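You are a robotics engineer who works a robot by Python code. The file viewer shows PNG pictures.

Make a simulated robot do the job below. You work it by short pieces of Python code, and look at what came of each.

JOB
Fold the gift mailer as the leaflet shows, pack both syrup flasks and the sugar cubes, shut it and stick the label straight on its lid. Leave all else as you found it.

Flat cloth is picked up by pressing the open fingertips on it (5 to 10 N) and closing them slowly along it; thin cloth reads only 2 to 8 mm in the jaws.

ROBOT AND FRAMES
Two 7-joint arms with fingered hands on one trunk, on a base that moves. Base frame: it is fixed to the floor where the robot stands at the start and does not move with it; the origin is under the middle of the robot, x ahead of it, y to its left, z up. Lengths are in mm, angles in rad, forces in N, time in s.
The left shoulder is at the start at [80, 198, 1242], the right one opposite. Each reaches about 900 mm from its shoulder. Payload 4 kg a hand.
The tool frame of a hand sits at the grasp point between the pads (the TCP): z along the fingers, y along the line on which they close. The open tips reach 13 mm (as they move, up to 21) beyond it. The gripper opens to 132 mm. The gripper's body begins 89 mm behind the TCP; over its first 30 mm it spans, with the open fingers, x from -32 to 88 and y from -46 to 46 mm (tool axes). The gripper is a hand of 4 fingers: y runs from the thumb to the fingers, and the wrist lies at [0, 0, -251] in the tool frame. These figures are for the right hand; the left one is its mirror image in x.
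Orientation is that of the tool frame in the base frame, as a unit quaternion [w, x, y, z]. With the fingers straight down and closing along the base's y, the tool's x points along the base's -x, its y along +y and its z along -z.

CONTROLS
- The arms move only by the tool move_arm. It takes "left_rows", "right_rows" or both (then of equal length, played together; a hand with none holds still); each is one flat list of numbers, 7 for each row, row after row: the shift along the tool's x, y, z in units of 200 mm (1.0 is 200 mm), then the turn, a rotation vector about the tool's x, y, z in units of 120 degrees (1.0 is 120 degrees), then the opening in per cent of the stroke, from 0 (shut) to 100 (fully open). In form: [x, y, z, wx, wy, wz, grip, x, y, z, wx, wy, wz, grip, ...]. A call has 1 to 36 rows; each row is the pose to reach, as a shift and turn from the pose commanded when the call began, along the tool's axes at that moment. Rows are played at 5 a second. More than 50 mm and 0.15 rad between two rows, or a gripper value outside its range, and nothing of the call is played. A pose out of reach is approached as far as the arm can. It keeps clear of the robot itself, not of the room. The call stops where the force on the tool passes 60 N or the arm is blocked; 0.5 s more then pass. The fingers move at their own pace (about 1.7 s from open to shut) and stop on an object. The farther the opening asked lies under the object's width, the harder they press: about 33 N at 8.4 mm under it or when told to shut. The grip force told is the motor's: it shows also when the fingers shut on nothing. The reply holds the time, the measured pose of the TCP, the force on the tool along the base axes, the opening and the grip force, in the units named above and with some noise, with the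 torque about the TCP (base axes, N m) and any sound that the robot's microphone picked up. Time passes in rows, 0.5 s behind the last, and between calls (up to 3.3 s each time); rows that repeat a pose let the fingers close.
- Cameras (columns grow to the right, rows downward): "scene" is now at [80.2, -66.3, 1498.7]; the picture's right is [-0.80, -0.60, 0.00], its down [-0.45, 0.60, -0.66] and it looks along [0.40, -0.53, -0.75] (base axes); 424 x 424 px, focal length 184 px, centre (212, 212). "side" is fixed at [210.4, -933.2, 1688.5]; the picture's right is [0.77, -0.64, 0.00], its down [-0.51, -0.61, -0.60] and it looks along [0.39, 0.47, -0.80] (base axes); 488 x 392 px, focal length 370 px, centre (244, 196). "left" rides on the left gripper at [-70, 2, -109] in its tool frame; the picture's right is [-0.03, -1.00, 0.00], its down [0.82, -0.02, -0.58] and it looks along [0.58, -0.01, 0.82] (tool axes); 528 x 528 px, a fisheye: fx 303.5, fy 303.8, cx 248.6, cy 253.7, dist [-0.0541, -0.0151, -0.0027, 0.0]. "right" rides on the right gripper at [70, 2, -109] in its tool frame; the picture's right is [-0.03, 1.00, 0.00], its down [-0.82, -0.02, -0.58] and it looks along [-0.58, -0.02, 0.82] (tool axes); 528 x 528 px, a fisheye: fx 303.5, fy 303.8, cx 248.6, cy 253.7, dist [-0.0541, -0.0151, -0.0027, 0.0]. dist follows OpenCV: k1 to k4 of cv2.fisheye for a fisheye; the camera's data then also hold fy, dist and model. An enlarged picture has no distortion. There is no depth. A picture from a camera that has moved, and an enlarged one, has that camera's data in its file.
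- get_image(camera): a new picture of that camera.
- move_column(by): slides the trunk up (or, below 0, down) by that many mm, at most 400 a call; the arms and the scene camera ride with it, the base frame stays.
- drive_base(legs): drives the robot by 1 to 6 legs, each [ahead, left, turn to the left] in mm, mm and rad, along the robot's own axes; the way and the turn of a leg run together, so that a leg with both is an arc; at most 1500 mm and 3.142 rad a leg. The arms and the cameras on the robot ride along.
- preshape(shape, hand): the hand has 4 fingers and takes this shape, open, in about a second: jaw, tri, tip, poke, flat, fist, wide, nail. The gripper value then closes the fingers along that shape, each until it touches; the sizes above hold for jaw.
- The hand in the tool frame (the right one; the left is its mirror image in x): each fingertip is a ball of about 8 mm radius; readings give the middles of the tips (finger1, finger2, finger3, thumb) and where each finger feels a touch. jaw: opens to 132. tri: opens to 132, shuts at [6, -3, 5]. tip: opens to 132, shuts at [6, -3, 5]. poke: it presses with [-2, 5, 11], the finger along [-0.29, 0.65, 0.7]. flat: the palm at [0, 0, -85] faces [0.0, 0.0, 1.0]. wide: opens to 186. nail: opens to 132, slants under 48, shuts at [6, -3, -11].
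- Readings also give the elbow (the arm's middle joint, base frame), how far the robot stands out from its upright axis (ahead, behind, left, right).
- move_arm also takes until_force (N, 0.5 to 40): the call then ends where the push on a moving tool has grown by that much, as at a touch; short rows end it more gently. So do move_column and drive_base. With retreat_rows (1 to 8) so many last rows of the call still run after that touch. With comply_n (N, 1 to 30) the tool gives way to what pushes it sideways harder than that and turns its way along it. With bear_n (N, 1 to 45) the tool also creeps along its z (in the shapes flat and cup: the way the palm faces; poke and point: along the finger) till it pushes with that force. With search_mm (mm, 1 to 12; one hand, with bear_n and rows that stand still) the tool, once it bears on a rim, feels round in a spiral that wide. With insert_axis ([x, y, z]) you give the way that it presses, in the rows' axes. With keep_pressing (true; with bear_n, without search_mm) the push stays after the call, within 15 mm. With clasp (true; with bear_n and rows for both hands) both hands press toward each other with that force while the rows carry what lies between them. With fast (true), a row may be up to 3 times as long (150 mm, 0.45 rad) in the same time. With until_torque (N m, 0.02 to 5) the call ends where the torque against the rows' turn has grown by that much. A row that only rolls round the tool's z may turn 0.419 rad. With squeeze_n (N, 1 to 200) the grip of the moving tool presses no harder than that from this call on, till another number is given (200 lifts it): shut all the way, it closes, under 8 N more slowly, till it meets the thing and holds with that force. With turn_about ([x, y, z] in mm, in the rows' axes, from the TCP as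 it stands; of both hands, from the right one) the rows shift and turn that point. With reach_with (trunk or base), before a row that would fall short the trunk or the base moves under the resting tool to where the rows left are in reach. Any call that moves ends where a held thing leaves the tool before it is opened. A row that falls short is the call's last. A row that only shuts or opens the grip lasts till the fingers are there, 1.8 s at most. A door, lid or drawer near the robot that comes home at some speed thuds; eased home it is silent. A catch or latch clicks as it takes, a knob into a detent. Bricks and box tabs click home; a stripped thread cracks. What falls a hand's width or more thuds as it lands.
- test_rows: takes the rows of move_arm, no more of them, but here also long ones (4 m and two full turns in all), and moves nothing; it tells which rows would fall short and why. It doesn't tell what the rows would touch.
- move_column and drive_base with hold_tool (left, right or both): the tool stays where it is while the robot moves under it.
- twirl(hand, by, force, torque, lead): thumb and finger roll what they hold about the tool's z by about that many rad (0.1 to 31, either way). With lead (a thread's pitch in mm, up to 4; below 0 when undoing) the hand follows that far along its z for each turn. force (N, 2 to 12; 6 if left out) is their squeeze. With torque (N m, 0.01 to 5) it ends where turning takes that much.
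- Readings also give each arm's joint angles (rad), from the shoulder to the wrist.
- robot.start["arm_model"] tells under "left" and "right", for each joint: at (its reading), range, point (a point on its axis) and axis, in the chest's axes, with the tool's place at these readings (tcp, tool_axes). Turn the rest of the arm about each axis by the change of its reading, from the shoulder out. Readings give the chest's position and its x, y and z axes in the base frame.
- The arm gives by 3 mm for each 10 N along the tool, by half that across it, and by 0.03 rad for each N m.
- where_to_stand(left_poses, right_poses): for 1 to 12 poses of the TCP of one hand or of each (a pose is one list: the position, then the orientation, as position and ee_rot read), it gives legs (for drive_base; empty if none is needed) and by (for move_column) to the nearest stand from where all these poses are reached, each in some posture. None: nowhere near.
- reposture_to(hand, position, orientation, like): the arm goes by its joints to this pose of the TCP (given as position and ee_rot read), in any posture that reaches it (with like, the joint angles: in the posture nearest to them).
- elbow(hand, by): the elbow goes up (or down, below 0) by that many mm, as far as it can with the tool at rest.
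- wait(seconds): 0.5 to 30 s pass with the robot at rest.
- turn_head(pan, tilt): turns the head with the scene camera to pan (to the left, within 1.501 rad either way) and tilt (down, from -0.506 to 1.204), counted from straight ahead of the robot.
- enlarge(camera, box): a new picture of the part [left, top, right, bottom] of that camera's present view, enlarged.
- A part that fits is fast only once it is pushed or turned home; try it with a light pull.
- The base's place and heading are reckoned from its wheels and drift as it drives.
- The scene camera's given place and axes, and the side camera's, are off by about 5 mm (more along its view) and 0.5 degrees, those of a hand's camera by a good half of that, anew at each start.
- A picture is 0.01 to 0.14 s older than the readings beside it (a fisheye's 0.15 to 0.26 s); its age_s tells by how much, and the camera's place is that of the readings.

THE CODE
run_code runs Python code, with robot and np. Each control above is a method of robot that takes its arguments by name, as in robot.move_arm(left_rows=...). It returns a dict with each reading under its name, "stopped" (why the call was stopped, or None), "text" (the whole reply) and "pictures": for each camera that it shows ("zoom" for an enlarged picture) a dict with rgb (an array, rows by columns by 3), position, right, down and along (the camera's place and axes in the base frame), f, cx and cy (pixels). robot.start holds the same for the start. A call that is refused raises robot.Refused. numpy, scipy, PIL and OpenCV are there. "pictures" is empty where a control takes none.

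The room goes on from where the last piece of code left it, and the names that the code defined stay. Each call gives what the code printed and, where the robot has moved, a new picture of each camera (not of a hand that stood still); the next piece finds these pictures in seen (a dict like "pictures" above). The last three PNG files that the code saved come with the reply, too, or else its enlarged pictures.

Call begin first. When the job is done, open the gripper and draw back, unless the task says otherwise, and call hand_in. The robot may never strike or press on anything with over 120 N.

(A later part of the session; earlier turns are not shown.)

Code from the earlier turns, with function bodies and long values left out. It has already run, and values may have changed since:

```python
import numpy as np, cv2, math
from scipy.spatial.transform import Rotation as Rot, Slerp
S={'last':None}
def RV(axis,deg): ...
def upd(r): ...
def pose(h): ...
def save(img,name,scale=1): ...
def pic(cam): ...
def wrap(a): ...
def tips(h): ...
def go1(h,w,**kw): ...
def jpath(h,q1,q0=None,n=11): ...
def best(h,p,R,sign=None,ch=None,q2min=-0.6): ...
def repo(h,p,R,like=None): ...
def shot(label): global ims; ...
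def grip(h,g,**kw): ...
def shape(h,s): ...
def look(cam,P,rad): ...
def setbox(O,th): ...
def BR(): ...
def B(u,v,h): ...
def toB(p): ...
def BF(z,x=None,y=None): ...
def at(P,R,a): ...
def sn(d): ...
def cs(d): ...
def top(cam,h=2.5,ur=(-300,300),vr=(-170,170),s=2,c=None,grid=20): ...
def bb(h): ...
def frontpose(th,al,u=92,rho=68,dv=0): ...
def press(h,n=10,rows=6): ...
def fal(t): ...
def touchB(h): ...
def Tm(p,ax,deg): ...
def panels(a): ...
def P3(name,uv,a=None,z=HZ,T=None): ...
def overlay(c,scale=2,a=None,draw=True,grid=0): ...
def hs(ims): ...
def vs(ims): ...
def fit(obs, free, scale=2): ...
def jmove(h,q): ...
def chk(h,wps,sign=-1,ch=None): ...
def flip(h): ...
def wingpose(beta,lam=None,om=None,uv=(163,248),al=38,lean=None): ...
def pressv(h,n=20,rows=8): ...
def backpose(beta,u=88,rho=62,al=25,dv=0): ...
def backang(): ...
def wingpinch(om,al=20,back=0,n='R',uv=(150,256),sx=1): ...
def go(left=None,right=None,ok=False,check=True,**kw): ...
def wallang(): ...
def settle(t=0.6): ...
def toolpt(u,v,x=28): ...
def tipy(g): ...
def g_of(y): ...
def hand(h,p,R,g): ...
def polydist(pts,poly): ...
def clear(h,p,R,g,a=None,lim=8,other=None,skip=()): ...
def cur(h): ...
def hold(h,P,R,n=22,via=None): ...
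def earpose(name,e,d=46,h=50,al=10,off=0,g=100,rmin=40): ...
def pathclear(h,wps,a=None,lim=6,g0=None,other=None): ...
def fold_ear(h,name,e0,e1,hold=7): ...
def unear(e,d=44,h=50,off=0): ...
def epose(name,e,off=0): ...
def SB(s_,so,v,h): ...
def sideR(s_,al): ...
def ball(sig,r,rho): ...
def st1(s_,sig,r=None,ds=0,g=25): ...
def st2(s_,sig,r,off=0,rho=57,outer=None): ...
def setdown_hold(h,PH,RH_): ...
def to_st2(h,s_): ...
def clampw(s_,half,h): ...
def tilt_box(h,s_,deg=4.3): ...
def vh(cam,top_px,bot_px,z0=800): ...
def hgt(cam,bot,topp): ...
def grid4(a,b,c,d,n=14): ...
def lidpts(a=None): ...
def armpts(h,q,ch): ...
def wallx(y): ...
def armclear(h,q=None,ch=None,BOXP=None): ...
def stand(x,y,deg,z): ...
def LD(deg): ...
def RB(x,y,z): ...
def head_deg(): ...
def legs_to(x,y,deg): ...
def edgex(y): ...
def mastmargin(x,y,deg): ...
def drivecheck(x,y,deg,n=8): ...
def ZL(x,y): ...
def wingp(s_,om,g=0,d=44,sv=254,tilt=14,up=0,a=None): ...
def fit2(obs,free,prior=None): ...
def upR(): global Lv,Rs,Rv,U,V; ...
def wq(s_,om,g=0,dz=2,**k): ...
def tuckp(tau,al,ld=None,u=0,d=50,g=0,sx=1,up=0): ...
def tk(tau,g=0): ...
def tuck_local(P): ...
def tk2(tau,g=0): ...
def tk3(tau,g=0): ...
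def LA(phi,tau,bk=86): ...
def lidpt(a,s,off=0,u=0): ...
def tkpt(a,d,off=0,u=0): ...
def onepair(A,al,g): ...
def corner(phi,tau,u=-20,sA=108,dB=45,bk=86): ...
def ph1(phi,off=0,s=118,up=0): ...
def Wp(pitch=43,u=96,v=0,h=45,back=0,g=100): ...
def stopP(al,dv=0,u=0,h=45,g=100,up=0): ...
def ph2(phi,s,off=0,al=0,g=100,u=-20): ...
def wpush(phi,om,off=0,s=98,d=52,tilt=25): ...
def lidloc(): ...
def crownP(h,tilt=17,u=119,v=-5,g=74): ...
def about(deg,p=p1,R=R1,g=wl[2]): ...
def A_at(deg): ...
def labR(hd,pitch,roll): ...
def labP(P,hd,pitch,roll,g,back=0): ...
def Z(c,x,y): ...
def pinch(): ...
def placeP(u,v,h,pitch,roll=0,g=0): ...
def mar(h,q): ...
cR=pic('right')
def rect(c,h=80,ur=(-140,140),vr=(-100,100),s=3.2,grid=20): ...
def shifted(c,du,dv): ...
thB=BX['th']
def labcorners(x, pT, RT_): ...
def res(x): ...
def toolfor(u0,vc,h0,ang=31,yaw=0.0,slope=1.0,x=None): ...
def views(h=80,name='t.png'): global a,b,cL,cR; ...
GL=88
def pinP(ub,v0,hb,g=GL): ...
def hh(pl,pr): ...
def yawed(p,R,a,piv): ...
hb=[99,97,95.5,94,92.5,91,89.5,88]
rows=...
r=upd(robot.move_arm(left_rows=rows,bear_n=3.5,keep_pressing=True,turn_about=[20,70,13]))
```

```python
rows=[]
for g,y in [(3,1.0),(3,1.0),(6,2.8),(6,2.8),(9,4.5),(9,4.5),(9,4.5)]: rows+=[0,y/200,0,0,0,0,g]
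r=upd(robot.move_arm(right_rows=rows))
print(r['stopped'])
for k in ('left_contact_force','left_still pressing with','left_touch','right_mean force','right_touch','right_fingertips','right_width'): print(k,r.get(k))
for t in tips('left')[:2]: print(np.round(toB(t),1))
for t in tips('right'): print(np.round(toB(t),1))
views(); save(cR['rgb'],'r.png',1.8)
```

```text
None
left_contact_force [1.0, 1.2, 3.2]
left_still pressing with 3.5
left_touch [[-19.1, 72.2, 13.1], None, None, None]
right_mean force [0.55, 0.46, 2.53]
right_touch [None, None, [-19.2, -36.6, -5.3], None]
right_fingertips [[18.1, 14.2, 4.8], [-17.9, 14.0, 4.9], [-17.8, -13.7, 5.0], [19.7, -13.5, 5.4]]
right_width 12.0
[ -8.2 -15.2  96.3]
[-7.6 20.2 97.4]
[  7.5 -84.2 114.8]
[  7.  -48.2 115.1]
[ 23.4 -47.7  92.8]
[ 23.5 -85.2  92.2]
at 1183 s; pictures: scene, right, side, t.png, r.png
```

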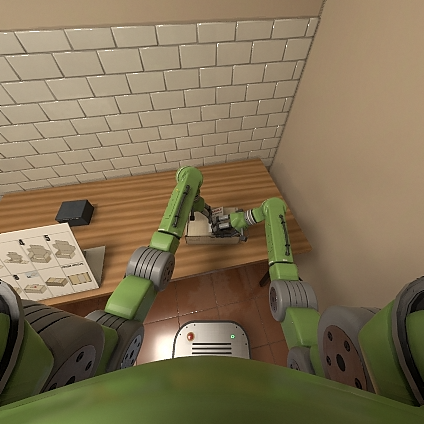

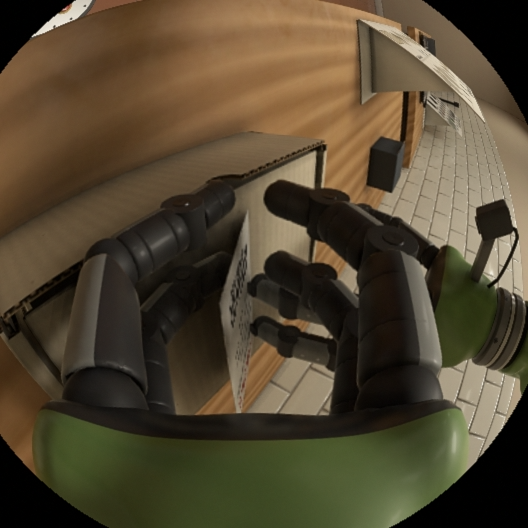

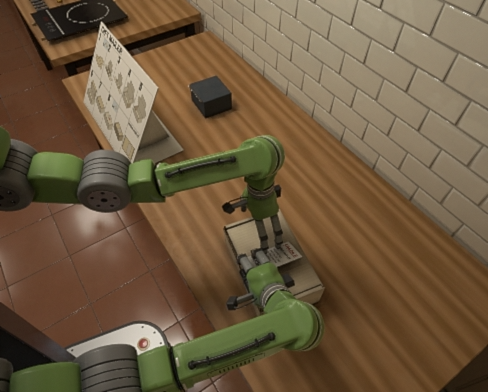

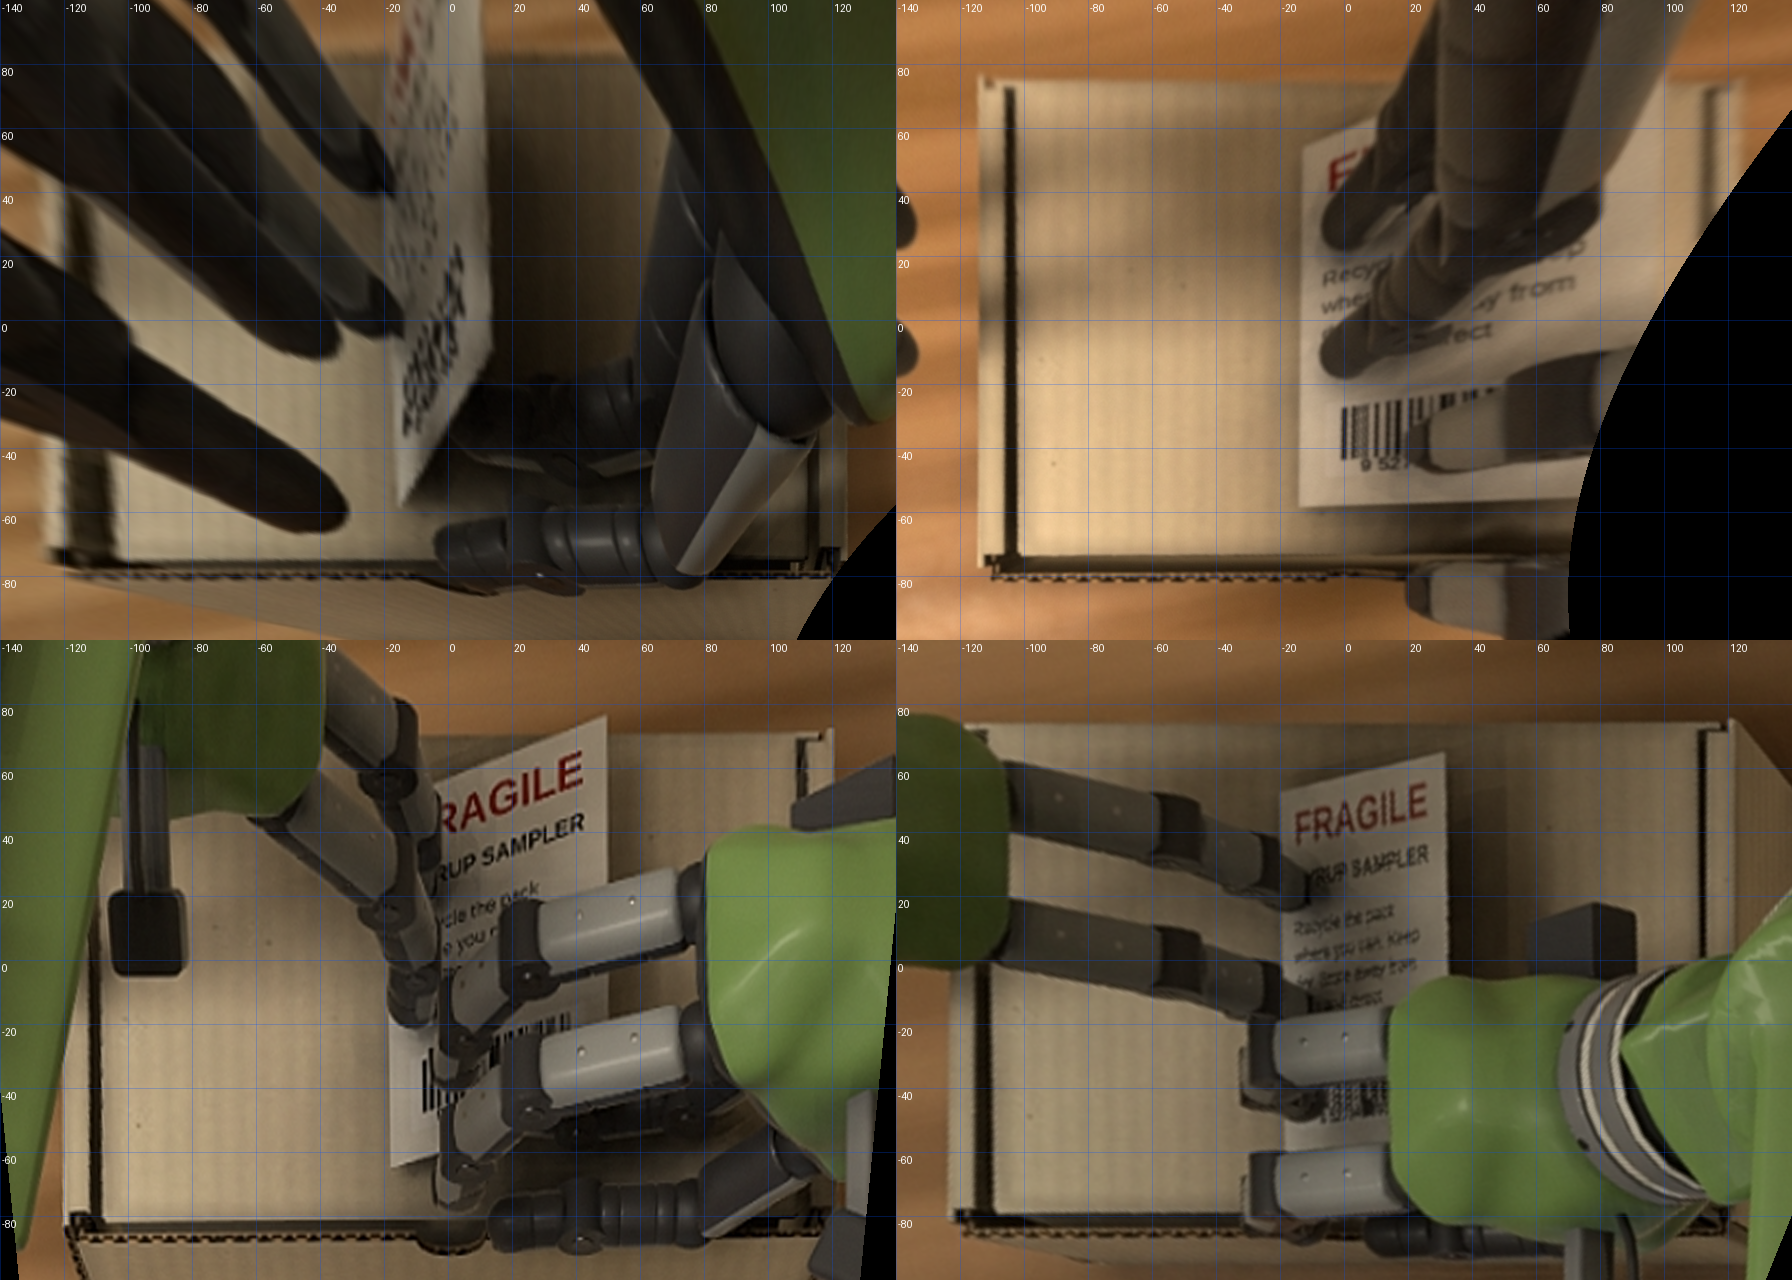

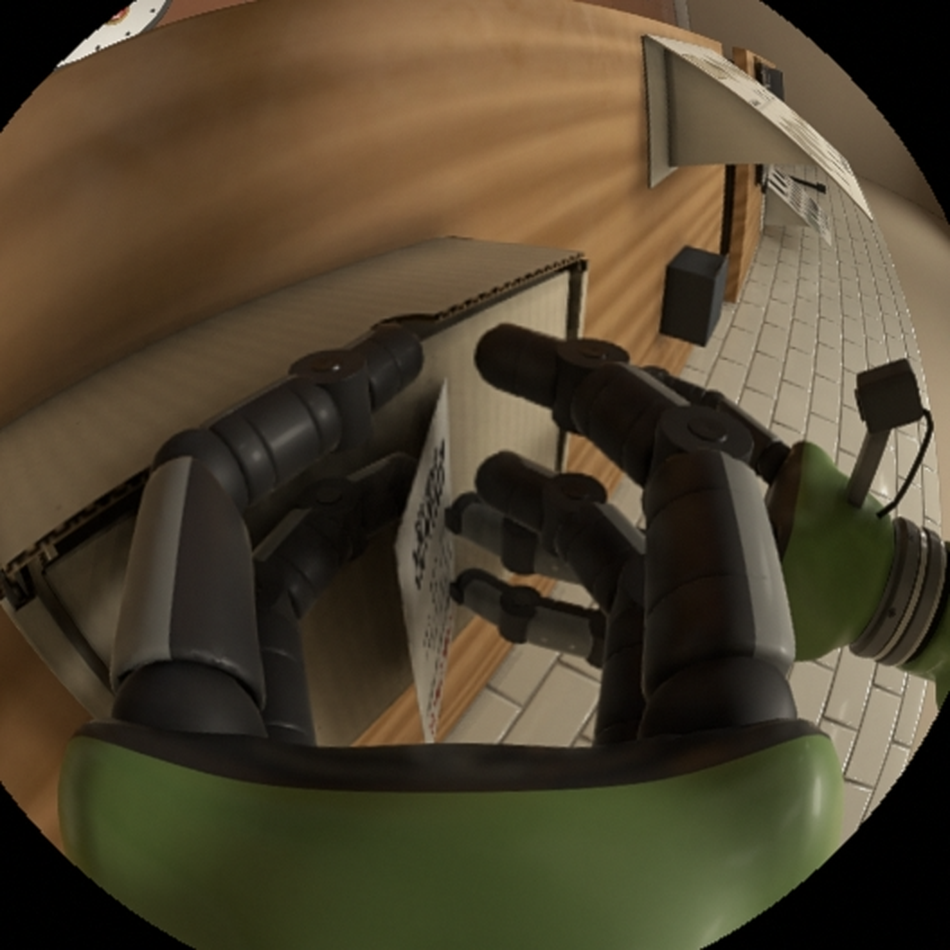

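```python
p,R=pose('right'); T3=np.array(tips('right')[2]); eV=BR()[:,1]; eU=BR()[:,0]
def rp(dp,du=0,dv=0,dh=0,g=9):
    Q=RV(eV,-dp); return (T3+Q@(p-T3)+eU*du+eV*dv+np.array([0,0,dh]),Q@R,g)
pl,Rl_=pose('left')
for args in [(0,),(9,),(9,0,-5,-1),(9,0,-20,-2)]:
    w=rp(*args); H_=hand('right',*w); Pq=np.array([toB(x) for x in H_[0]]); d=Pq[:,2]-np.array(H_[1])
    print(args,hh((pl,Rl_,GL),w),round(d.min(),1),H_[2][d.argmin()],np.round(w[1][:,2],2))
r=go(right=[rp(9,0,0,-0.5)+(5,),rp(9,0,-5,-1)+(6,)])
for k in ('left_contact_force','left_still pressing with','left_touch','right_contact_force','right_touch'): print(k,S['last'].get(k))
for t in tips('left')[:2]: print(np.round(toB(t),1))
print(np.round(toB(tips('right')[2]),1))
views(); save(cR['rgb'],'r.png',1.5)
```

```text
(0,) (np.float64(20.1), 'dist+', 'tip+') 84.0 dist- [ 0.24  0.77 -0.6 ]
(9,) (np.float64(18.6), 'dist+', 'tip+') 84.4 tip- [ 0.21  0.67 -0.71]
(9, 0, -5, -1) (np.float64(23.2), 'dist+', 'tip+') 83.4 tip- [ 0.21  0.67 -0.71]
(9, 0, -20, -2) (np.float64(37.6), 'dist+', 'dist+') 82.4 tip- [ 0.21  0.67 -0.71]
t=1185.7 stopped=None
 right p=[ 468.5 -640.6  904.1] z=[ 0.21  0.67 -0.71] y=[0.2  0.68 0.7 ] F=[ 0.7 -0.6 -2.6] T=[-0.02  0.03 -0.01] w=11.9 g=0.2
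  > left_touch: [[-19.1, 71.2, 13.4], [18.1, 71.2, 12.7], -, -]
  > right_touch: [-, -, [-17.9, -7.8, 3.0], -]
  > right joints allow a turn about the tool's z of: [4.014, -2.443]
  > stops so far: 2
left_contact_force [0.6, 1.7, 3.9]
left_still pressing with 3.5
left_touch [[-19.1, 71.2, 13.4], [18.1, 71.2, 12.7], None, None]
right_contact_force [0.7, -0.6, -2.6]
right_touch [None, None, [-17.9, -7.8, 3.0], None]
[ -6.9 -15.9  95.1]
[-6.2 19.5 96.3]
[ 22.8 -52.2  91.1]
at 1186 s; pictures: scene, right, side, t.png, r.png
```

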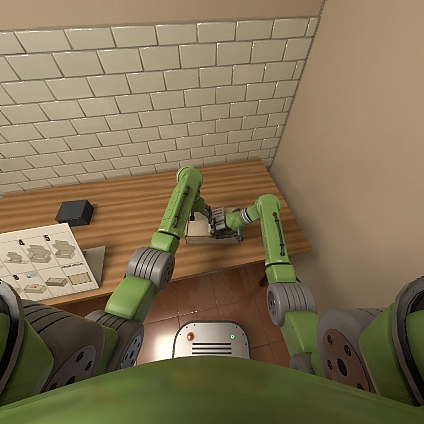

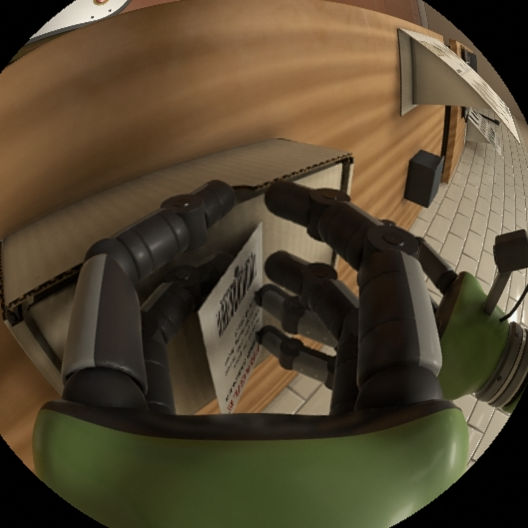

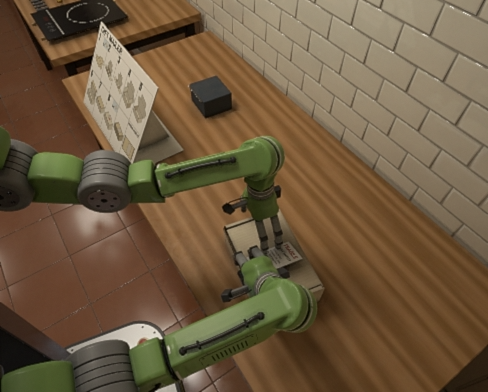

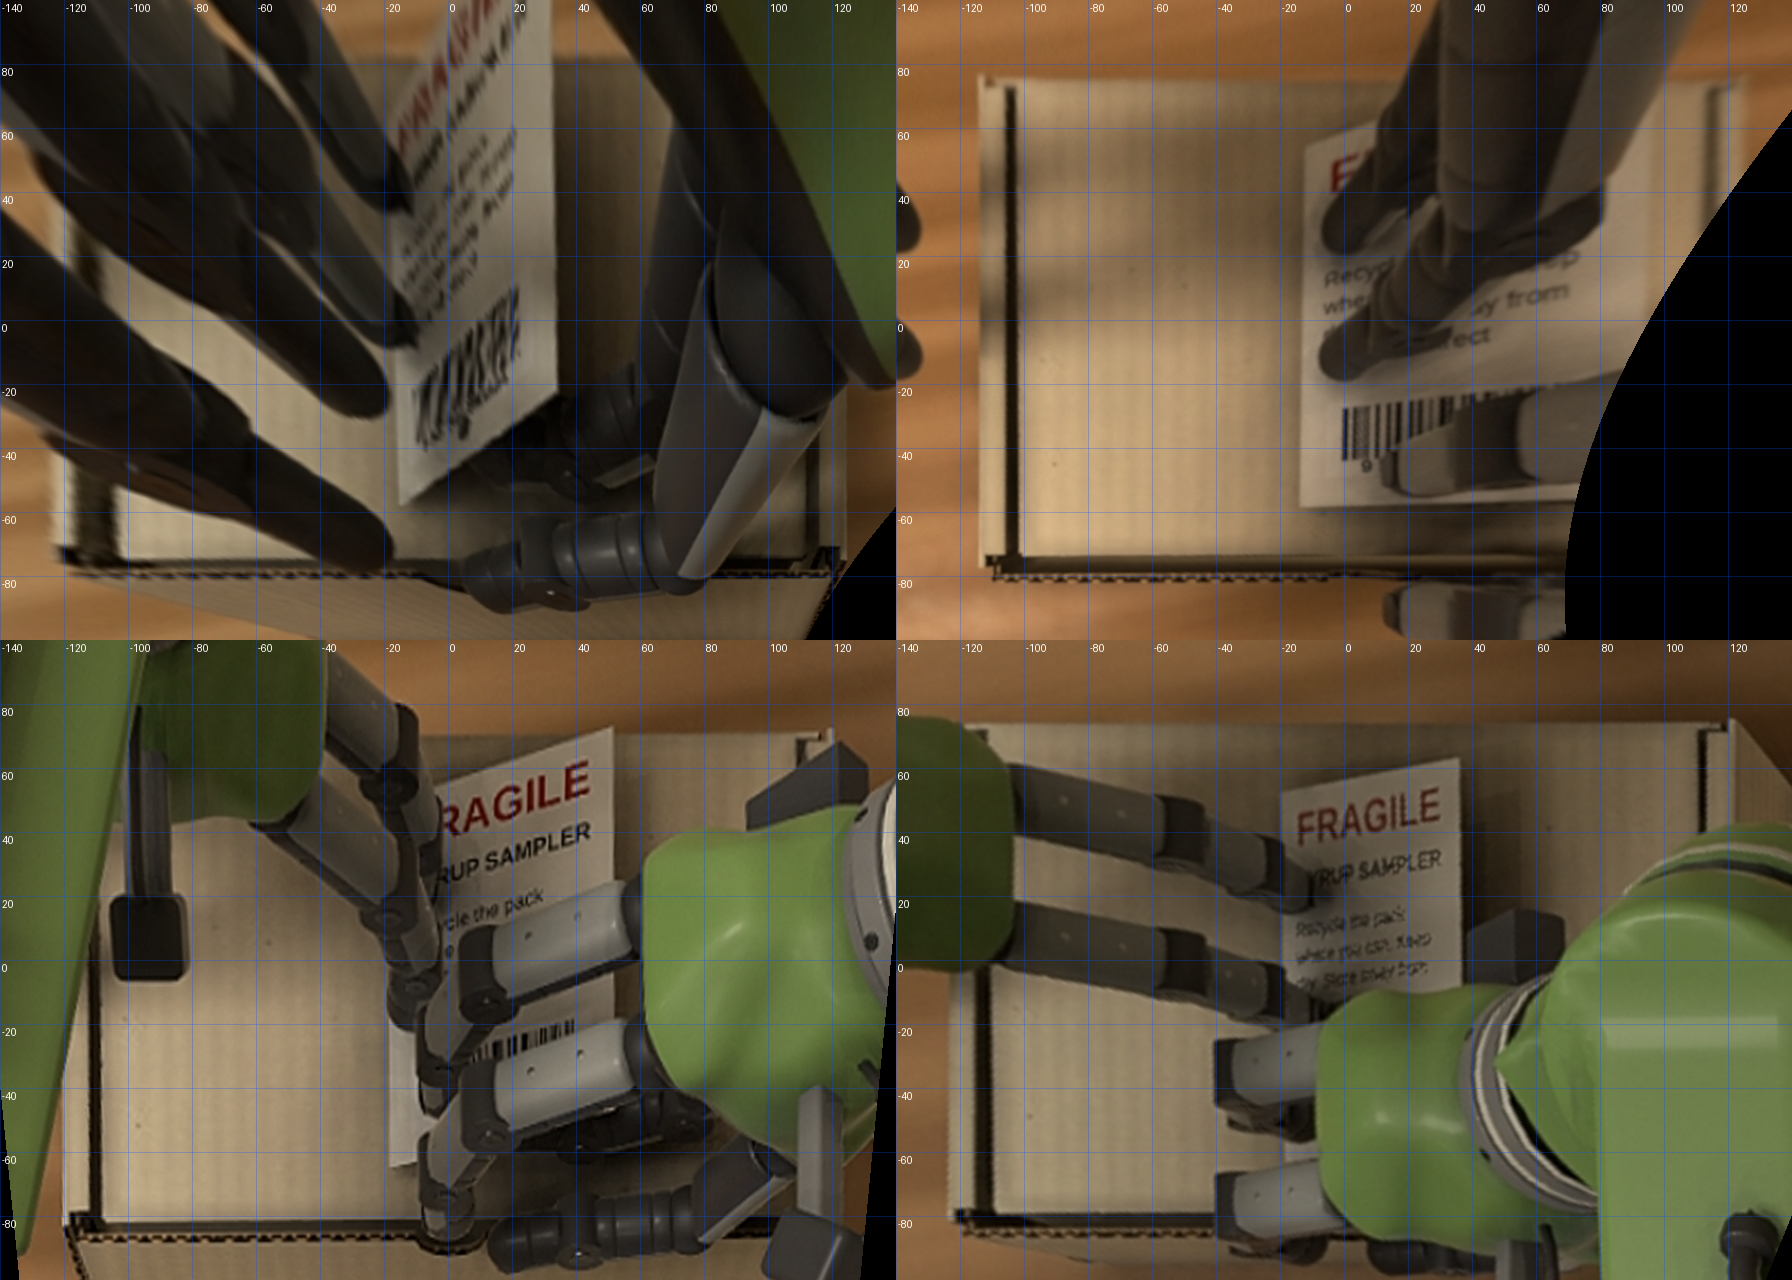

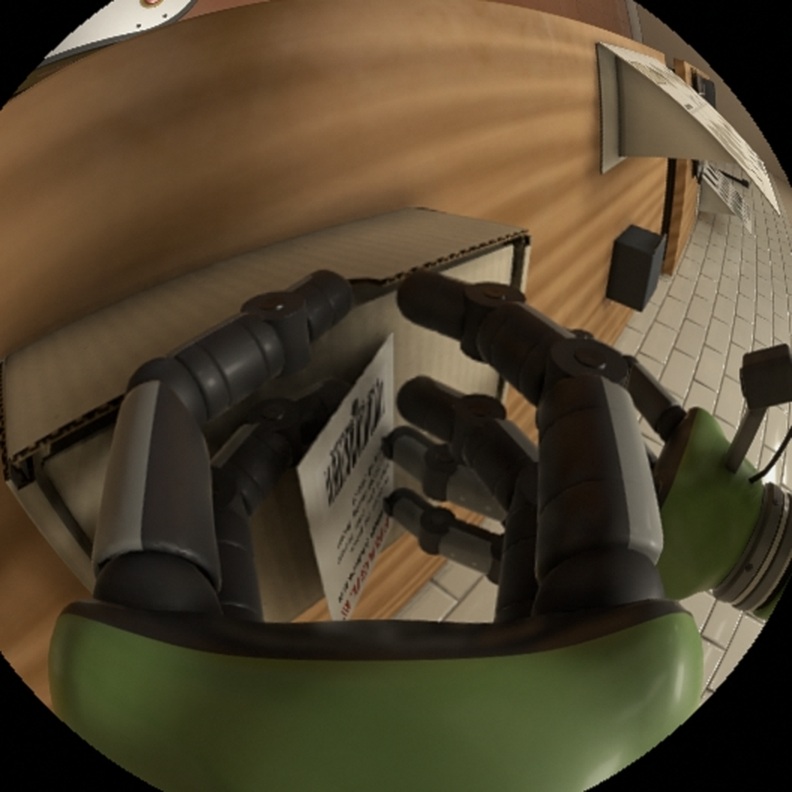

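```python
r=go(right=[rp(9,0,-12,-1.5)+(9,)])
for k in ('left_contact_force','left_touch','right_contact_force','right_touch'): print(k,S['last'].get(k))
i1=pic('right')['rgb']
r=go(right=[rp(9,0,-22,-1.5)+(14,)])
settle(1.0)
for k in ('left_mean force','left_still pressing with','left_touch','right_mean force','right_touch'): print(k,S['last'].get(k))
for t in tips('left')[:2]: print(np.round(toB(t),1))
print(np.round(toB(tips('right')[2]),1))
views(); save(hs([i1,cR['rgb']]),'r.png',1.5)
```

```text
t=1187.9 stopped=None
 right p=[ 461.  -637.6  904.5] z=[ 0.21  0.67 -0.71] y=[0.2  0.68 0.7 ] F=[ 0.6 -0.5 -1.8] T=[-0.01  0.02  0.  ] w=11.9 g=0.0
  > left_touch: [[-17.5, 71.3, 13.2], [16.8, 72.5, 12.7], -, -]
  > right_touch: [-, -, [-17.7, -7.2, 3.6], -]
  > right joints allow a turn about the tool's z of: [4.014, -2.443]
  > stops so far: 2
left_contact_force [0.1, 1.2, 3.4]
left_touch [[-17.5, 71.3, 13.2], [16.8, 72.5, 12.7], None, None]
right_contact_force [0.6, -0.5, -1.8]
right_touch [None, None, [-17.7, -7.2, 3.6], None]
t=1191.3 stopped=None
 right p=[ 450.7 -638.1  904.8] z=[ 0.21  0.67 -0.71] y=[0.2  0.68 0.7 ] F=[-0.4  0.6  0.4] T=[0.02 0.01 0.02] w=11.4 g=0.0
  > left_touch: [[-20.4, 71.1, 12.3], -, -, -]
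  > right joints allow a turn about the tool's z of: [4.014, -2.443]
  > stops so far: 2
left_mean force [-0.27, 0.71, 3.18]
left_still pressing with 3.5
left_touch [[-18.7, 70.6, 13.7], None, None, None]
right_mean force [0.11, -0.03, 0.18]
right_touch None
[ -7.2 -15.2  90.7]
[-7.2 20.  91.3]
[ 25.1 -69.8  91.8]
at 1192 s; pictures: scene, right, left, side, t.png, r.png
```

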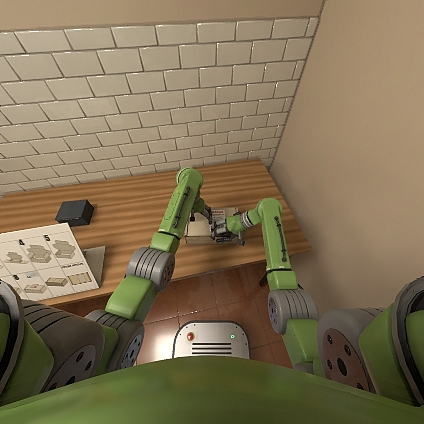

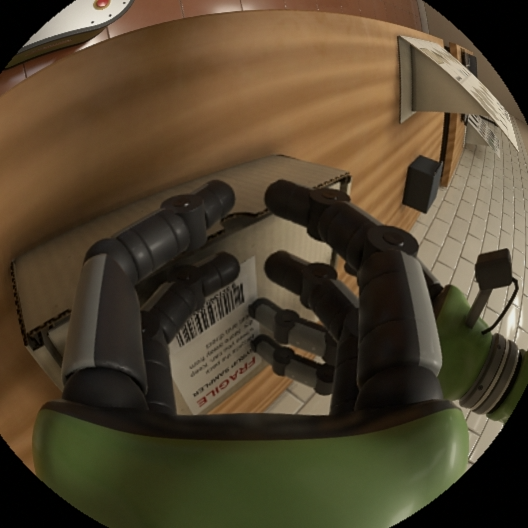

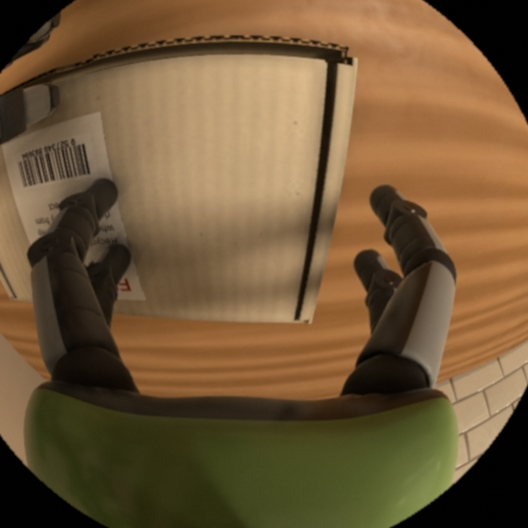

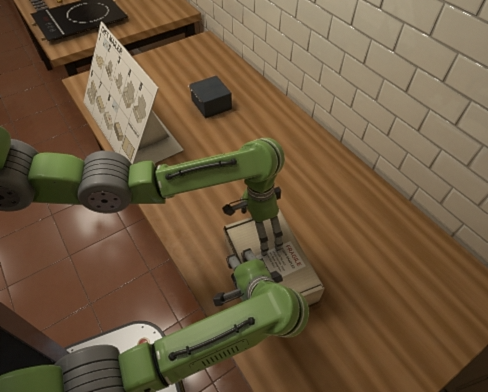

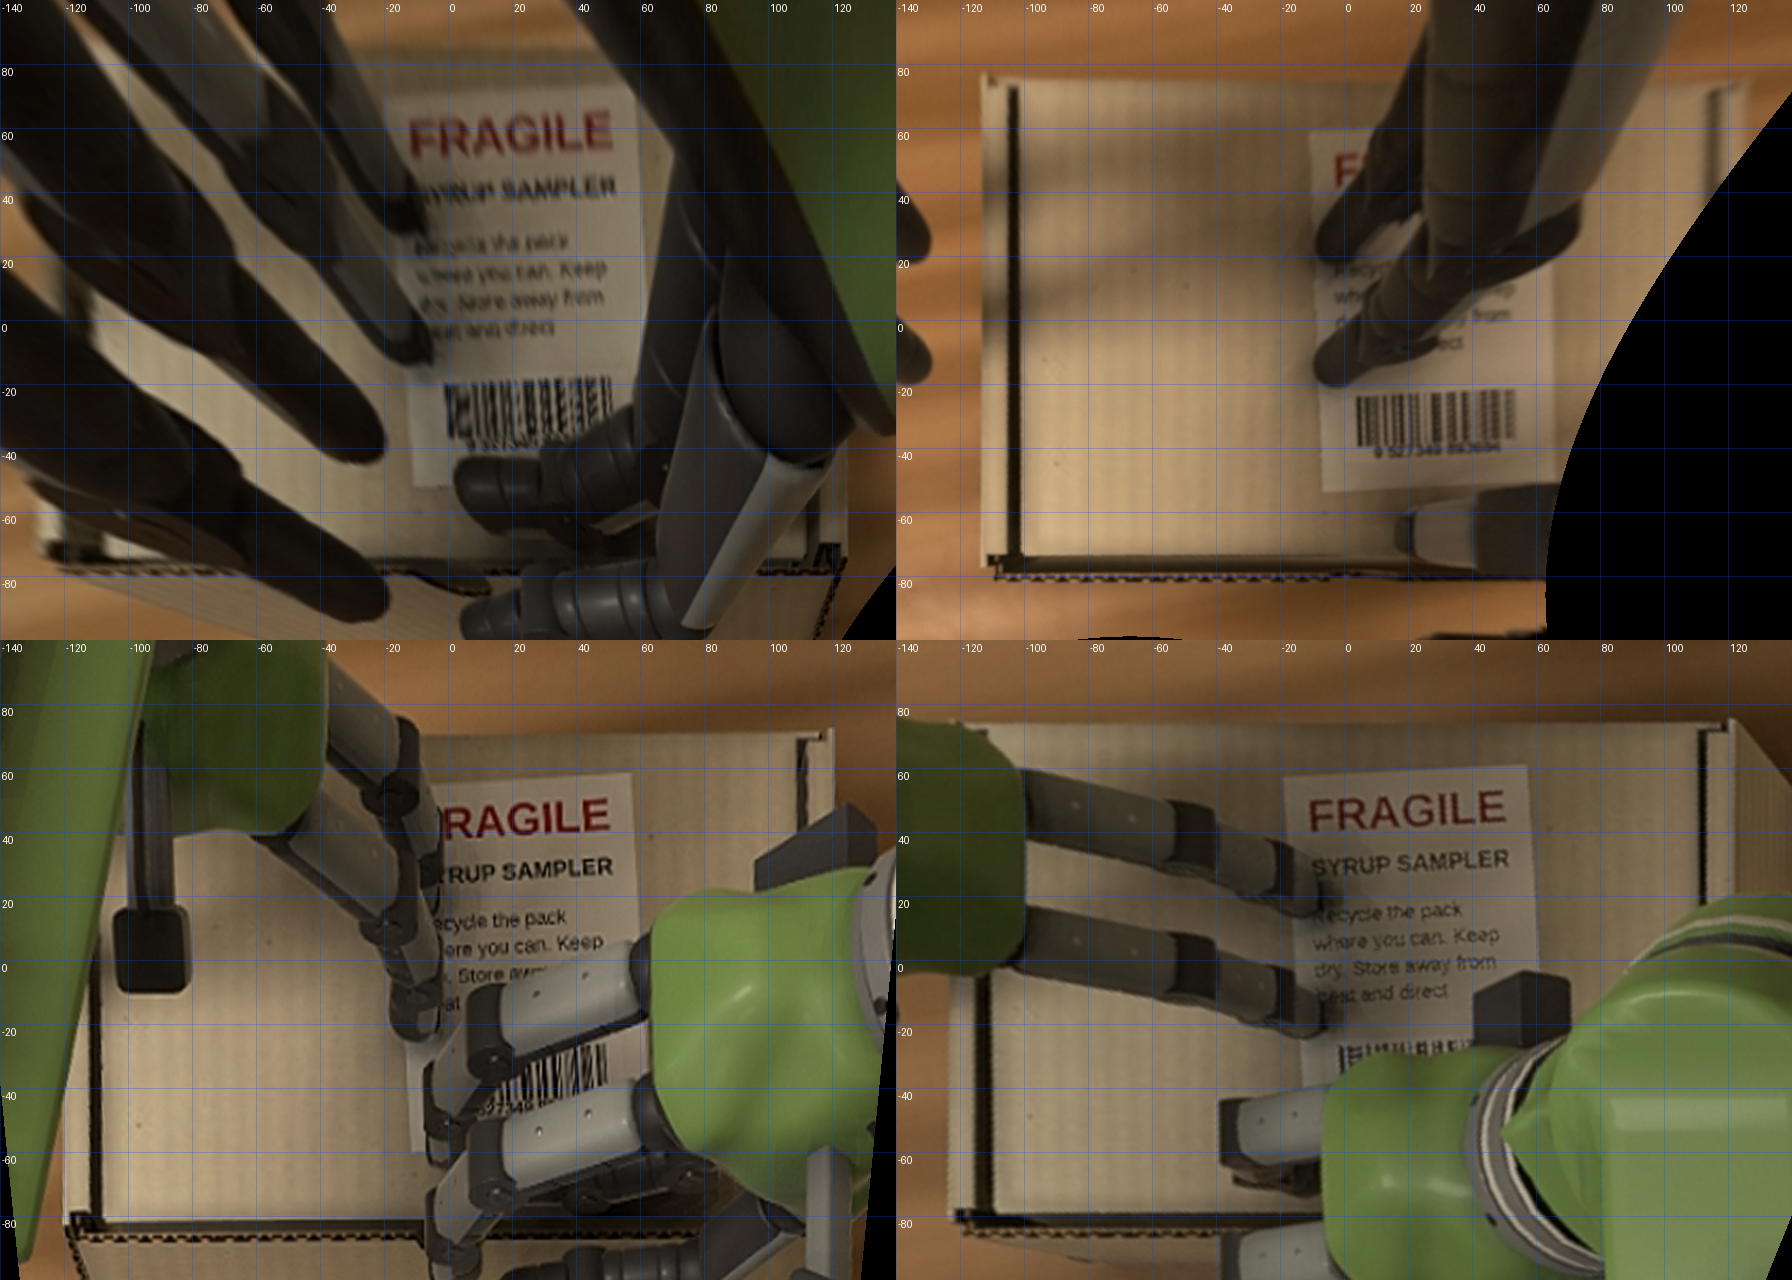

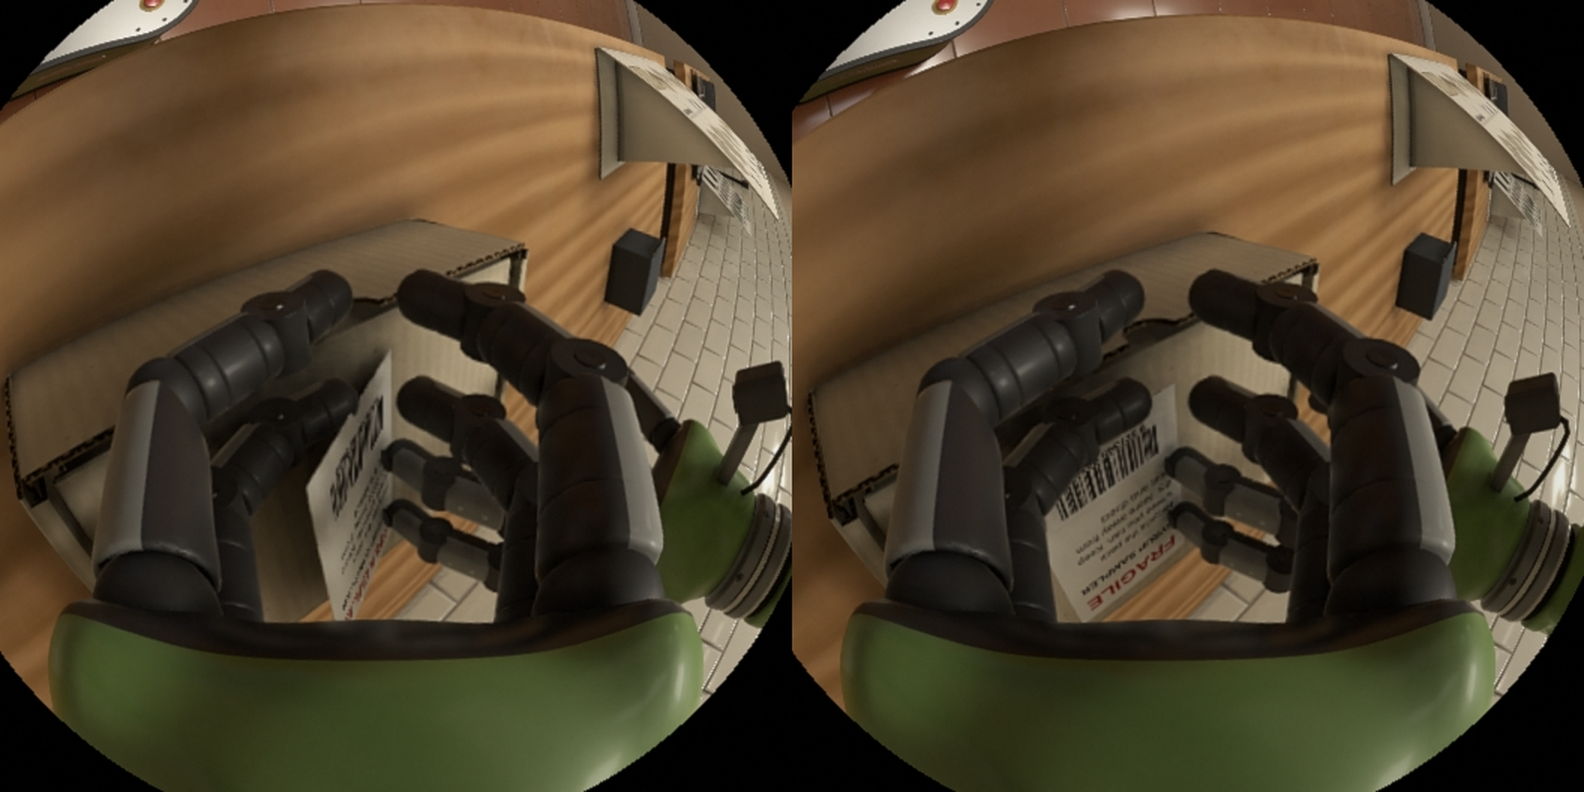

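```python
pl,Rl_=pose('left')
r=go(left=[(pl+[0,0,8],Rl_,GL,2),(pl+[0,0,25]-eU*10,Rl_,GL,2),(B(-120,0,135),LD(thB),GL,4)],right=[rp(9,2,-26,8)+(2,),rp(9,20,-30,30)+(2,),rp(9,90,-30,70)+(4,)])
settle(0.6)
views()
```

```text
t=1195.0 stopped=None
 left p=[ 574.6 -531.4  933.3] z=[ 0.01  0.01 -1.  ] y=[-0.3  -0.95 -0.01] F=[-0.2  0.7 -0.1] T=[-0.02  0.01 -0.02] w=116.2 g=0.0
 right p=[ 418.1 -720.4  976.8] z=[ 0.2   0.67 -0.71] y=[0.19 0.68 0.7 ] F=[0.7 0.8 0.5] T=[ 0.02 -0.04  0.01] w=11.4 g=0.1
  > left joints allow a turn about the tool's z of: [2.793, -3.665]
  > right joints allow a turn about the tool's z of: [3.84, -2.793]
  > stops so far: 2
at 1196 s; pictures: scene, right, left, side, t.png
```

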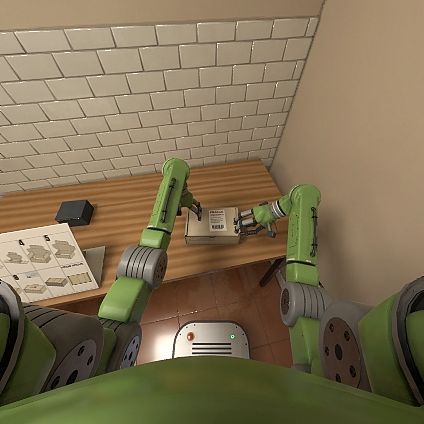

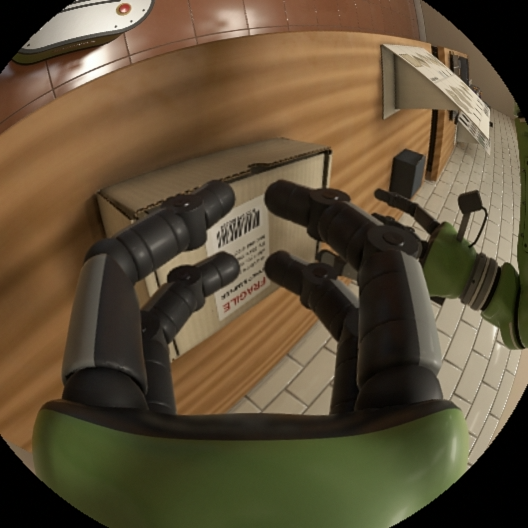

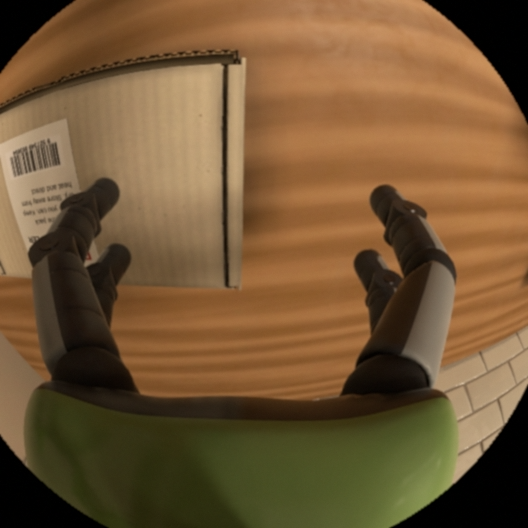

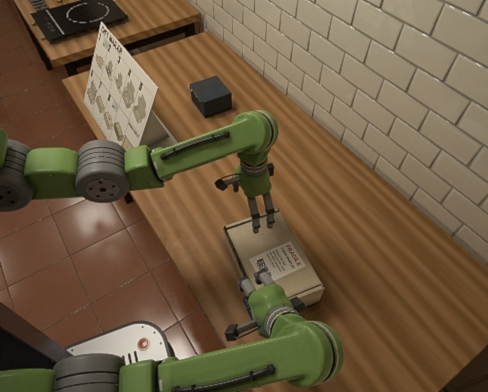

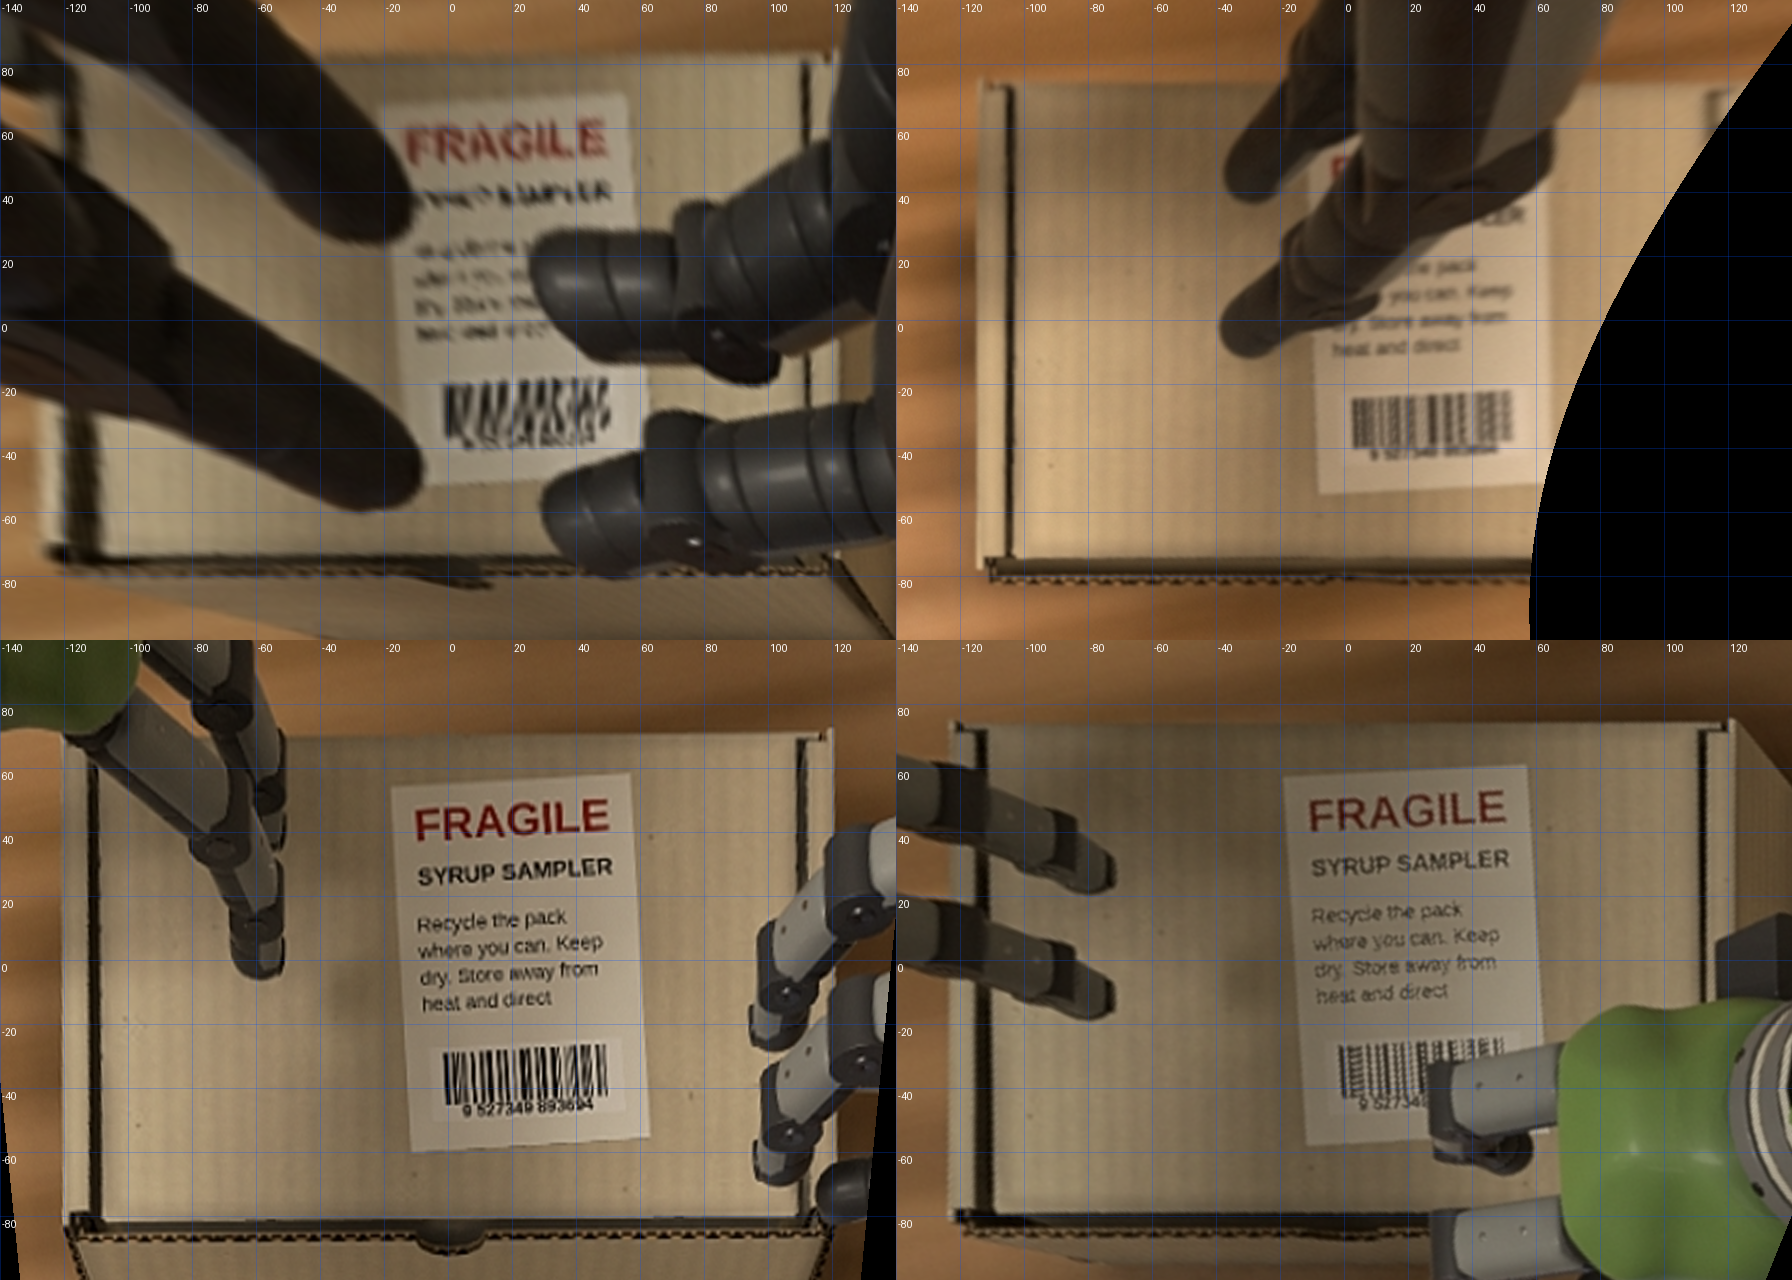

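```python
def twoP(ub,v0,hb,yaw=0,g=GL,tilt=1.6):
    R=LD(thB+yaw); R=R@Rot.from_rotvec([0,np.radians(tilt),0]).as_matrix()
    return (B(ub,v0,hb)-R@np.array([0,tipy(g),5]),R,g)
r=go(left=[twoP(-3,2,110,2),twoP(-3,2,96,2)],step=5)
r=go(left=[twoP(-3,2,h,2)+(2,) for h in (94,93,92,91,90,89,88)],until_force=1.2)
r=upd(robot.move_arm(left_rows=[0,0,0,0,0,0,GL]*6,bear_n=2))
for k in ('left_mean force','left_torque','left_touch'): print(k,r.get(k))
for t in tips('left')[:2]: print(np.round(toB(t),1))
views()
```

```text
t=1198.8 stopped=None
 left p=[ 563.4 -582.3  899.7] z=[ 0.02 -0.01 -1.  ] y=[-0.27 -0.96  0.  ] F=[ 0.3 -0.2 -0.5] T=[ 0.01  0.01 -0.01] w=116.2 g=0.1
  > left joints allow a turn about the tool's z of: [2.618, -3.665]
  > stops so far: 2
t=1201.9 stopped=stopped in row 13 (left hand): the force on the tool changed by as much as was asked; the commanded pose now lies on the row's line, as far along as the tool got
 left p=[ 560.  -578.7  895.1] z=[ 0.02 -0.01 -1.  ] y=[-0.27 -0.96  0.  ] F=[-0.6  0.2  1.1] T=[-0.02  0.01  0.  ] w=116.2 g=0.0
  > left joints allow a turn about the tool's z of: [2.618, -3.665]
  > stops so far: 2
  > stopped in row 13 (left hand): the force on the tool changed by as much as was asked; the commanded pose now lies on the row's line, as far along as the tool got
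left_mean force [0.1, 0.34, 1.62]
left_torque [-0.1, 0.03, -0.01]
left_touch [[-15.3, 69.7, 12.8], [21.1, 70.4, 13.6], None, None]
[ -3.2 -18.4  89.2]
[-4.1 17.7 90.2]
at 1203 s; pictures: scene, left, side, t.png
```

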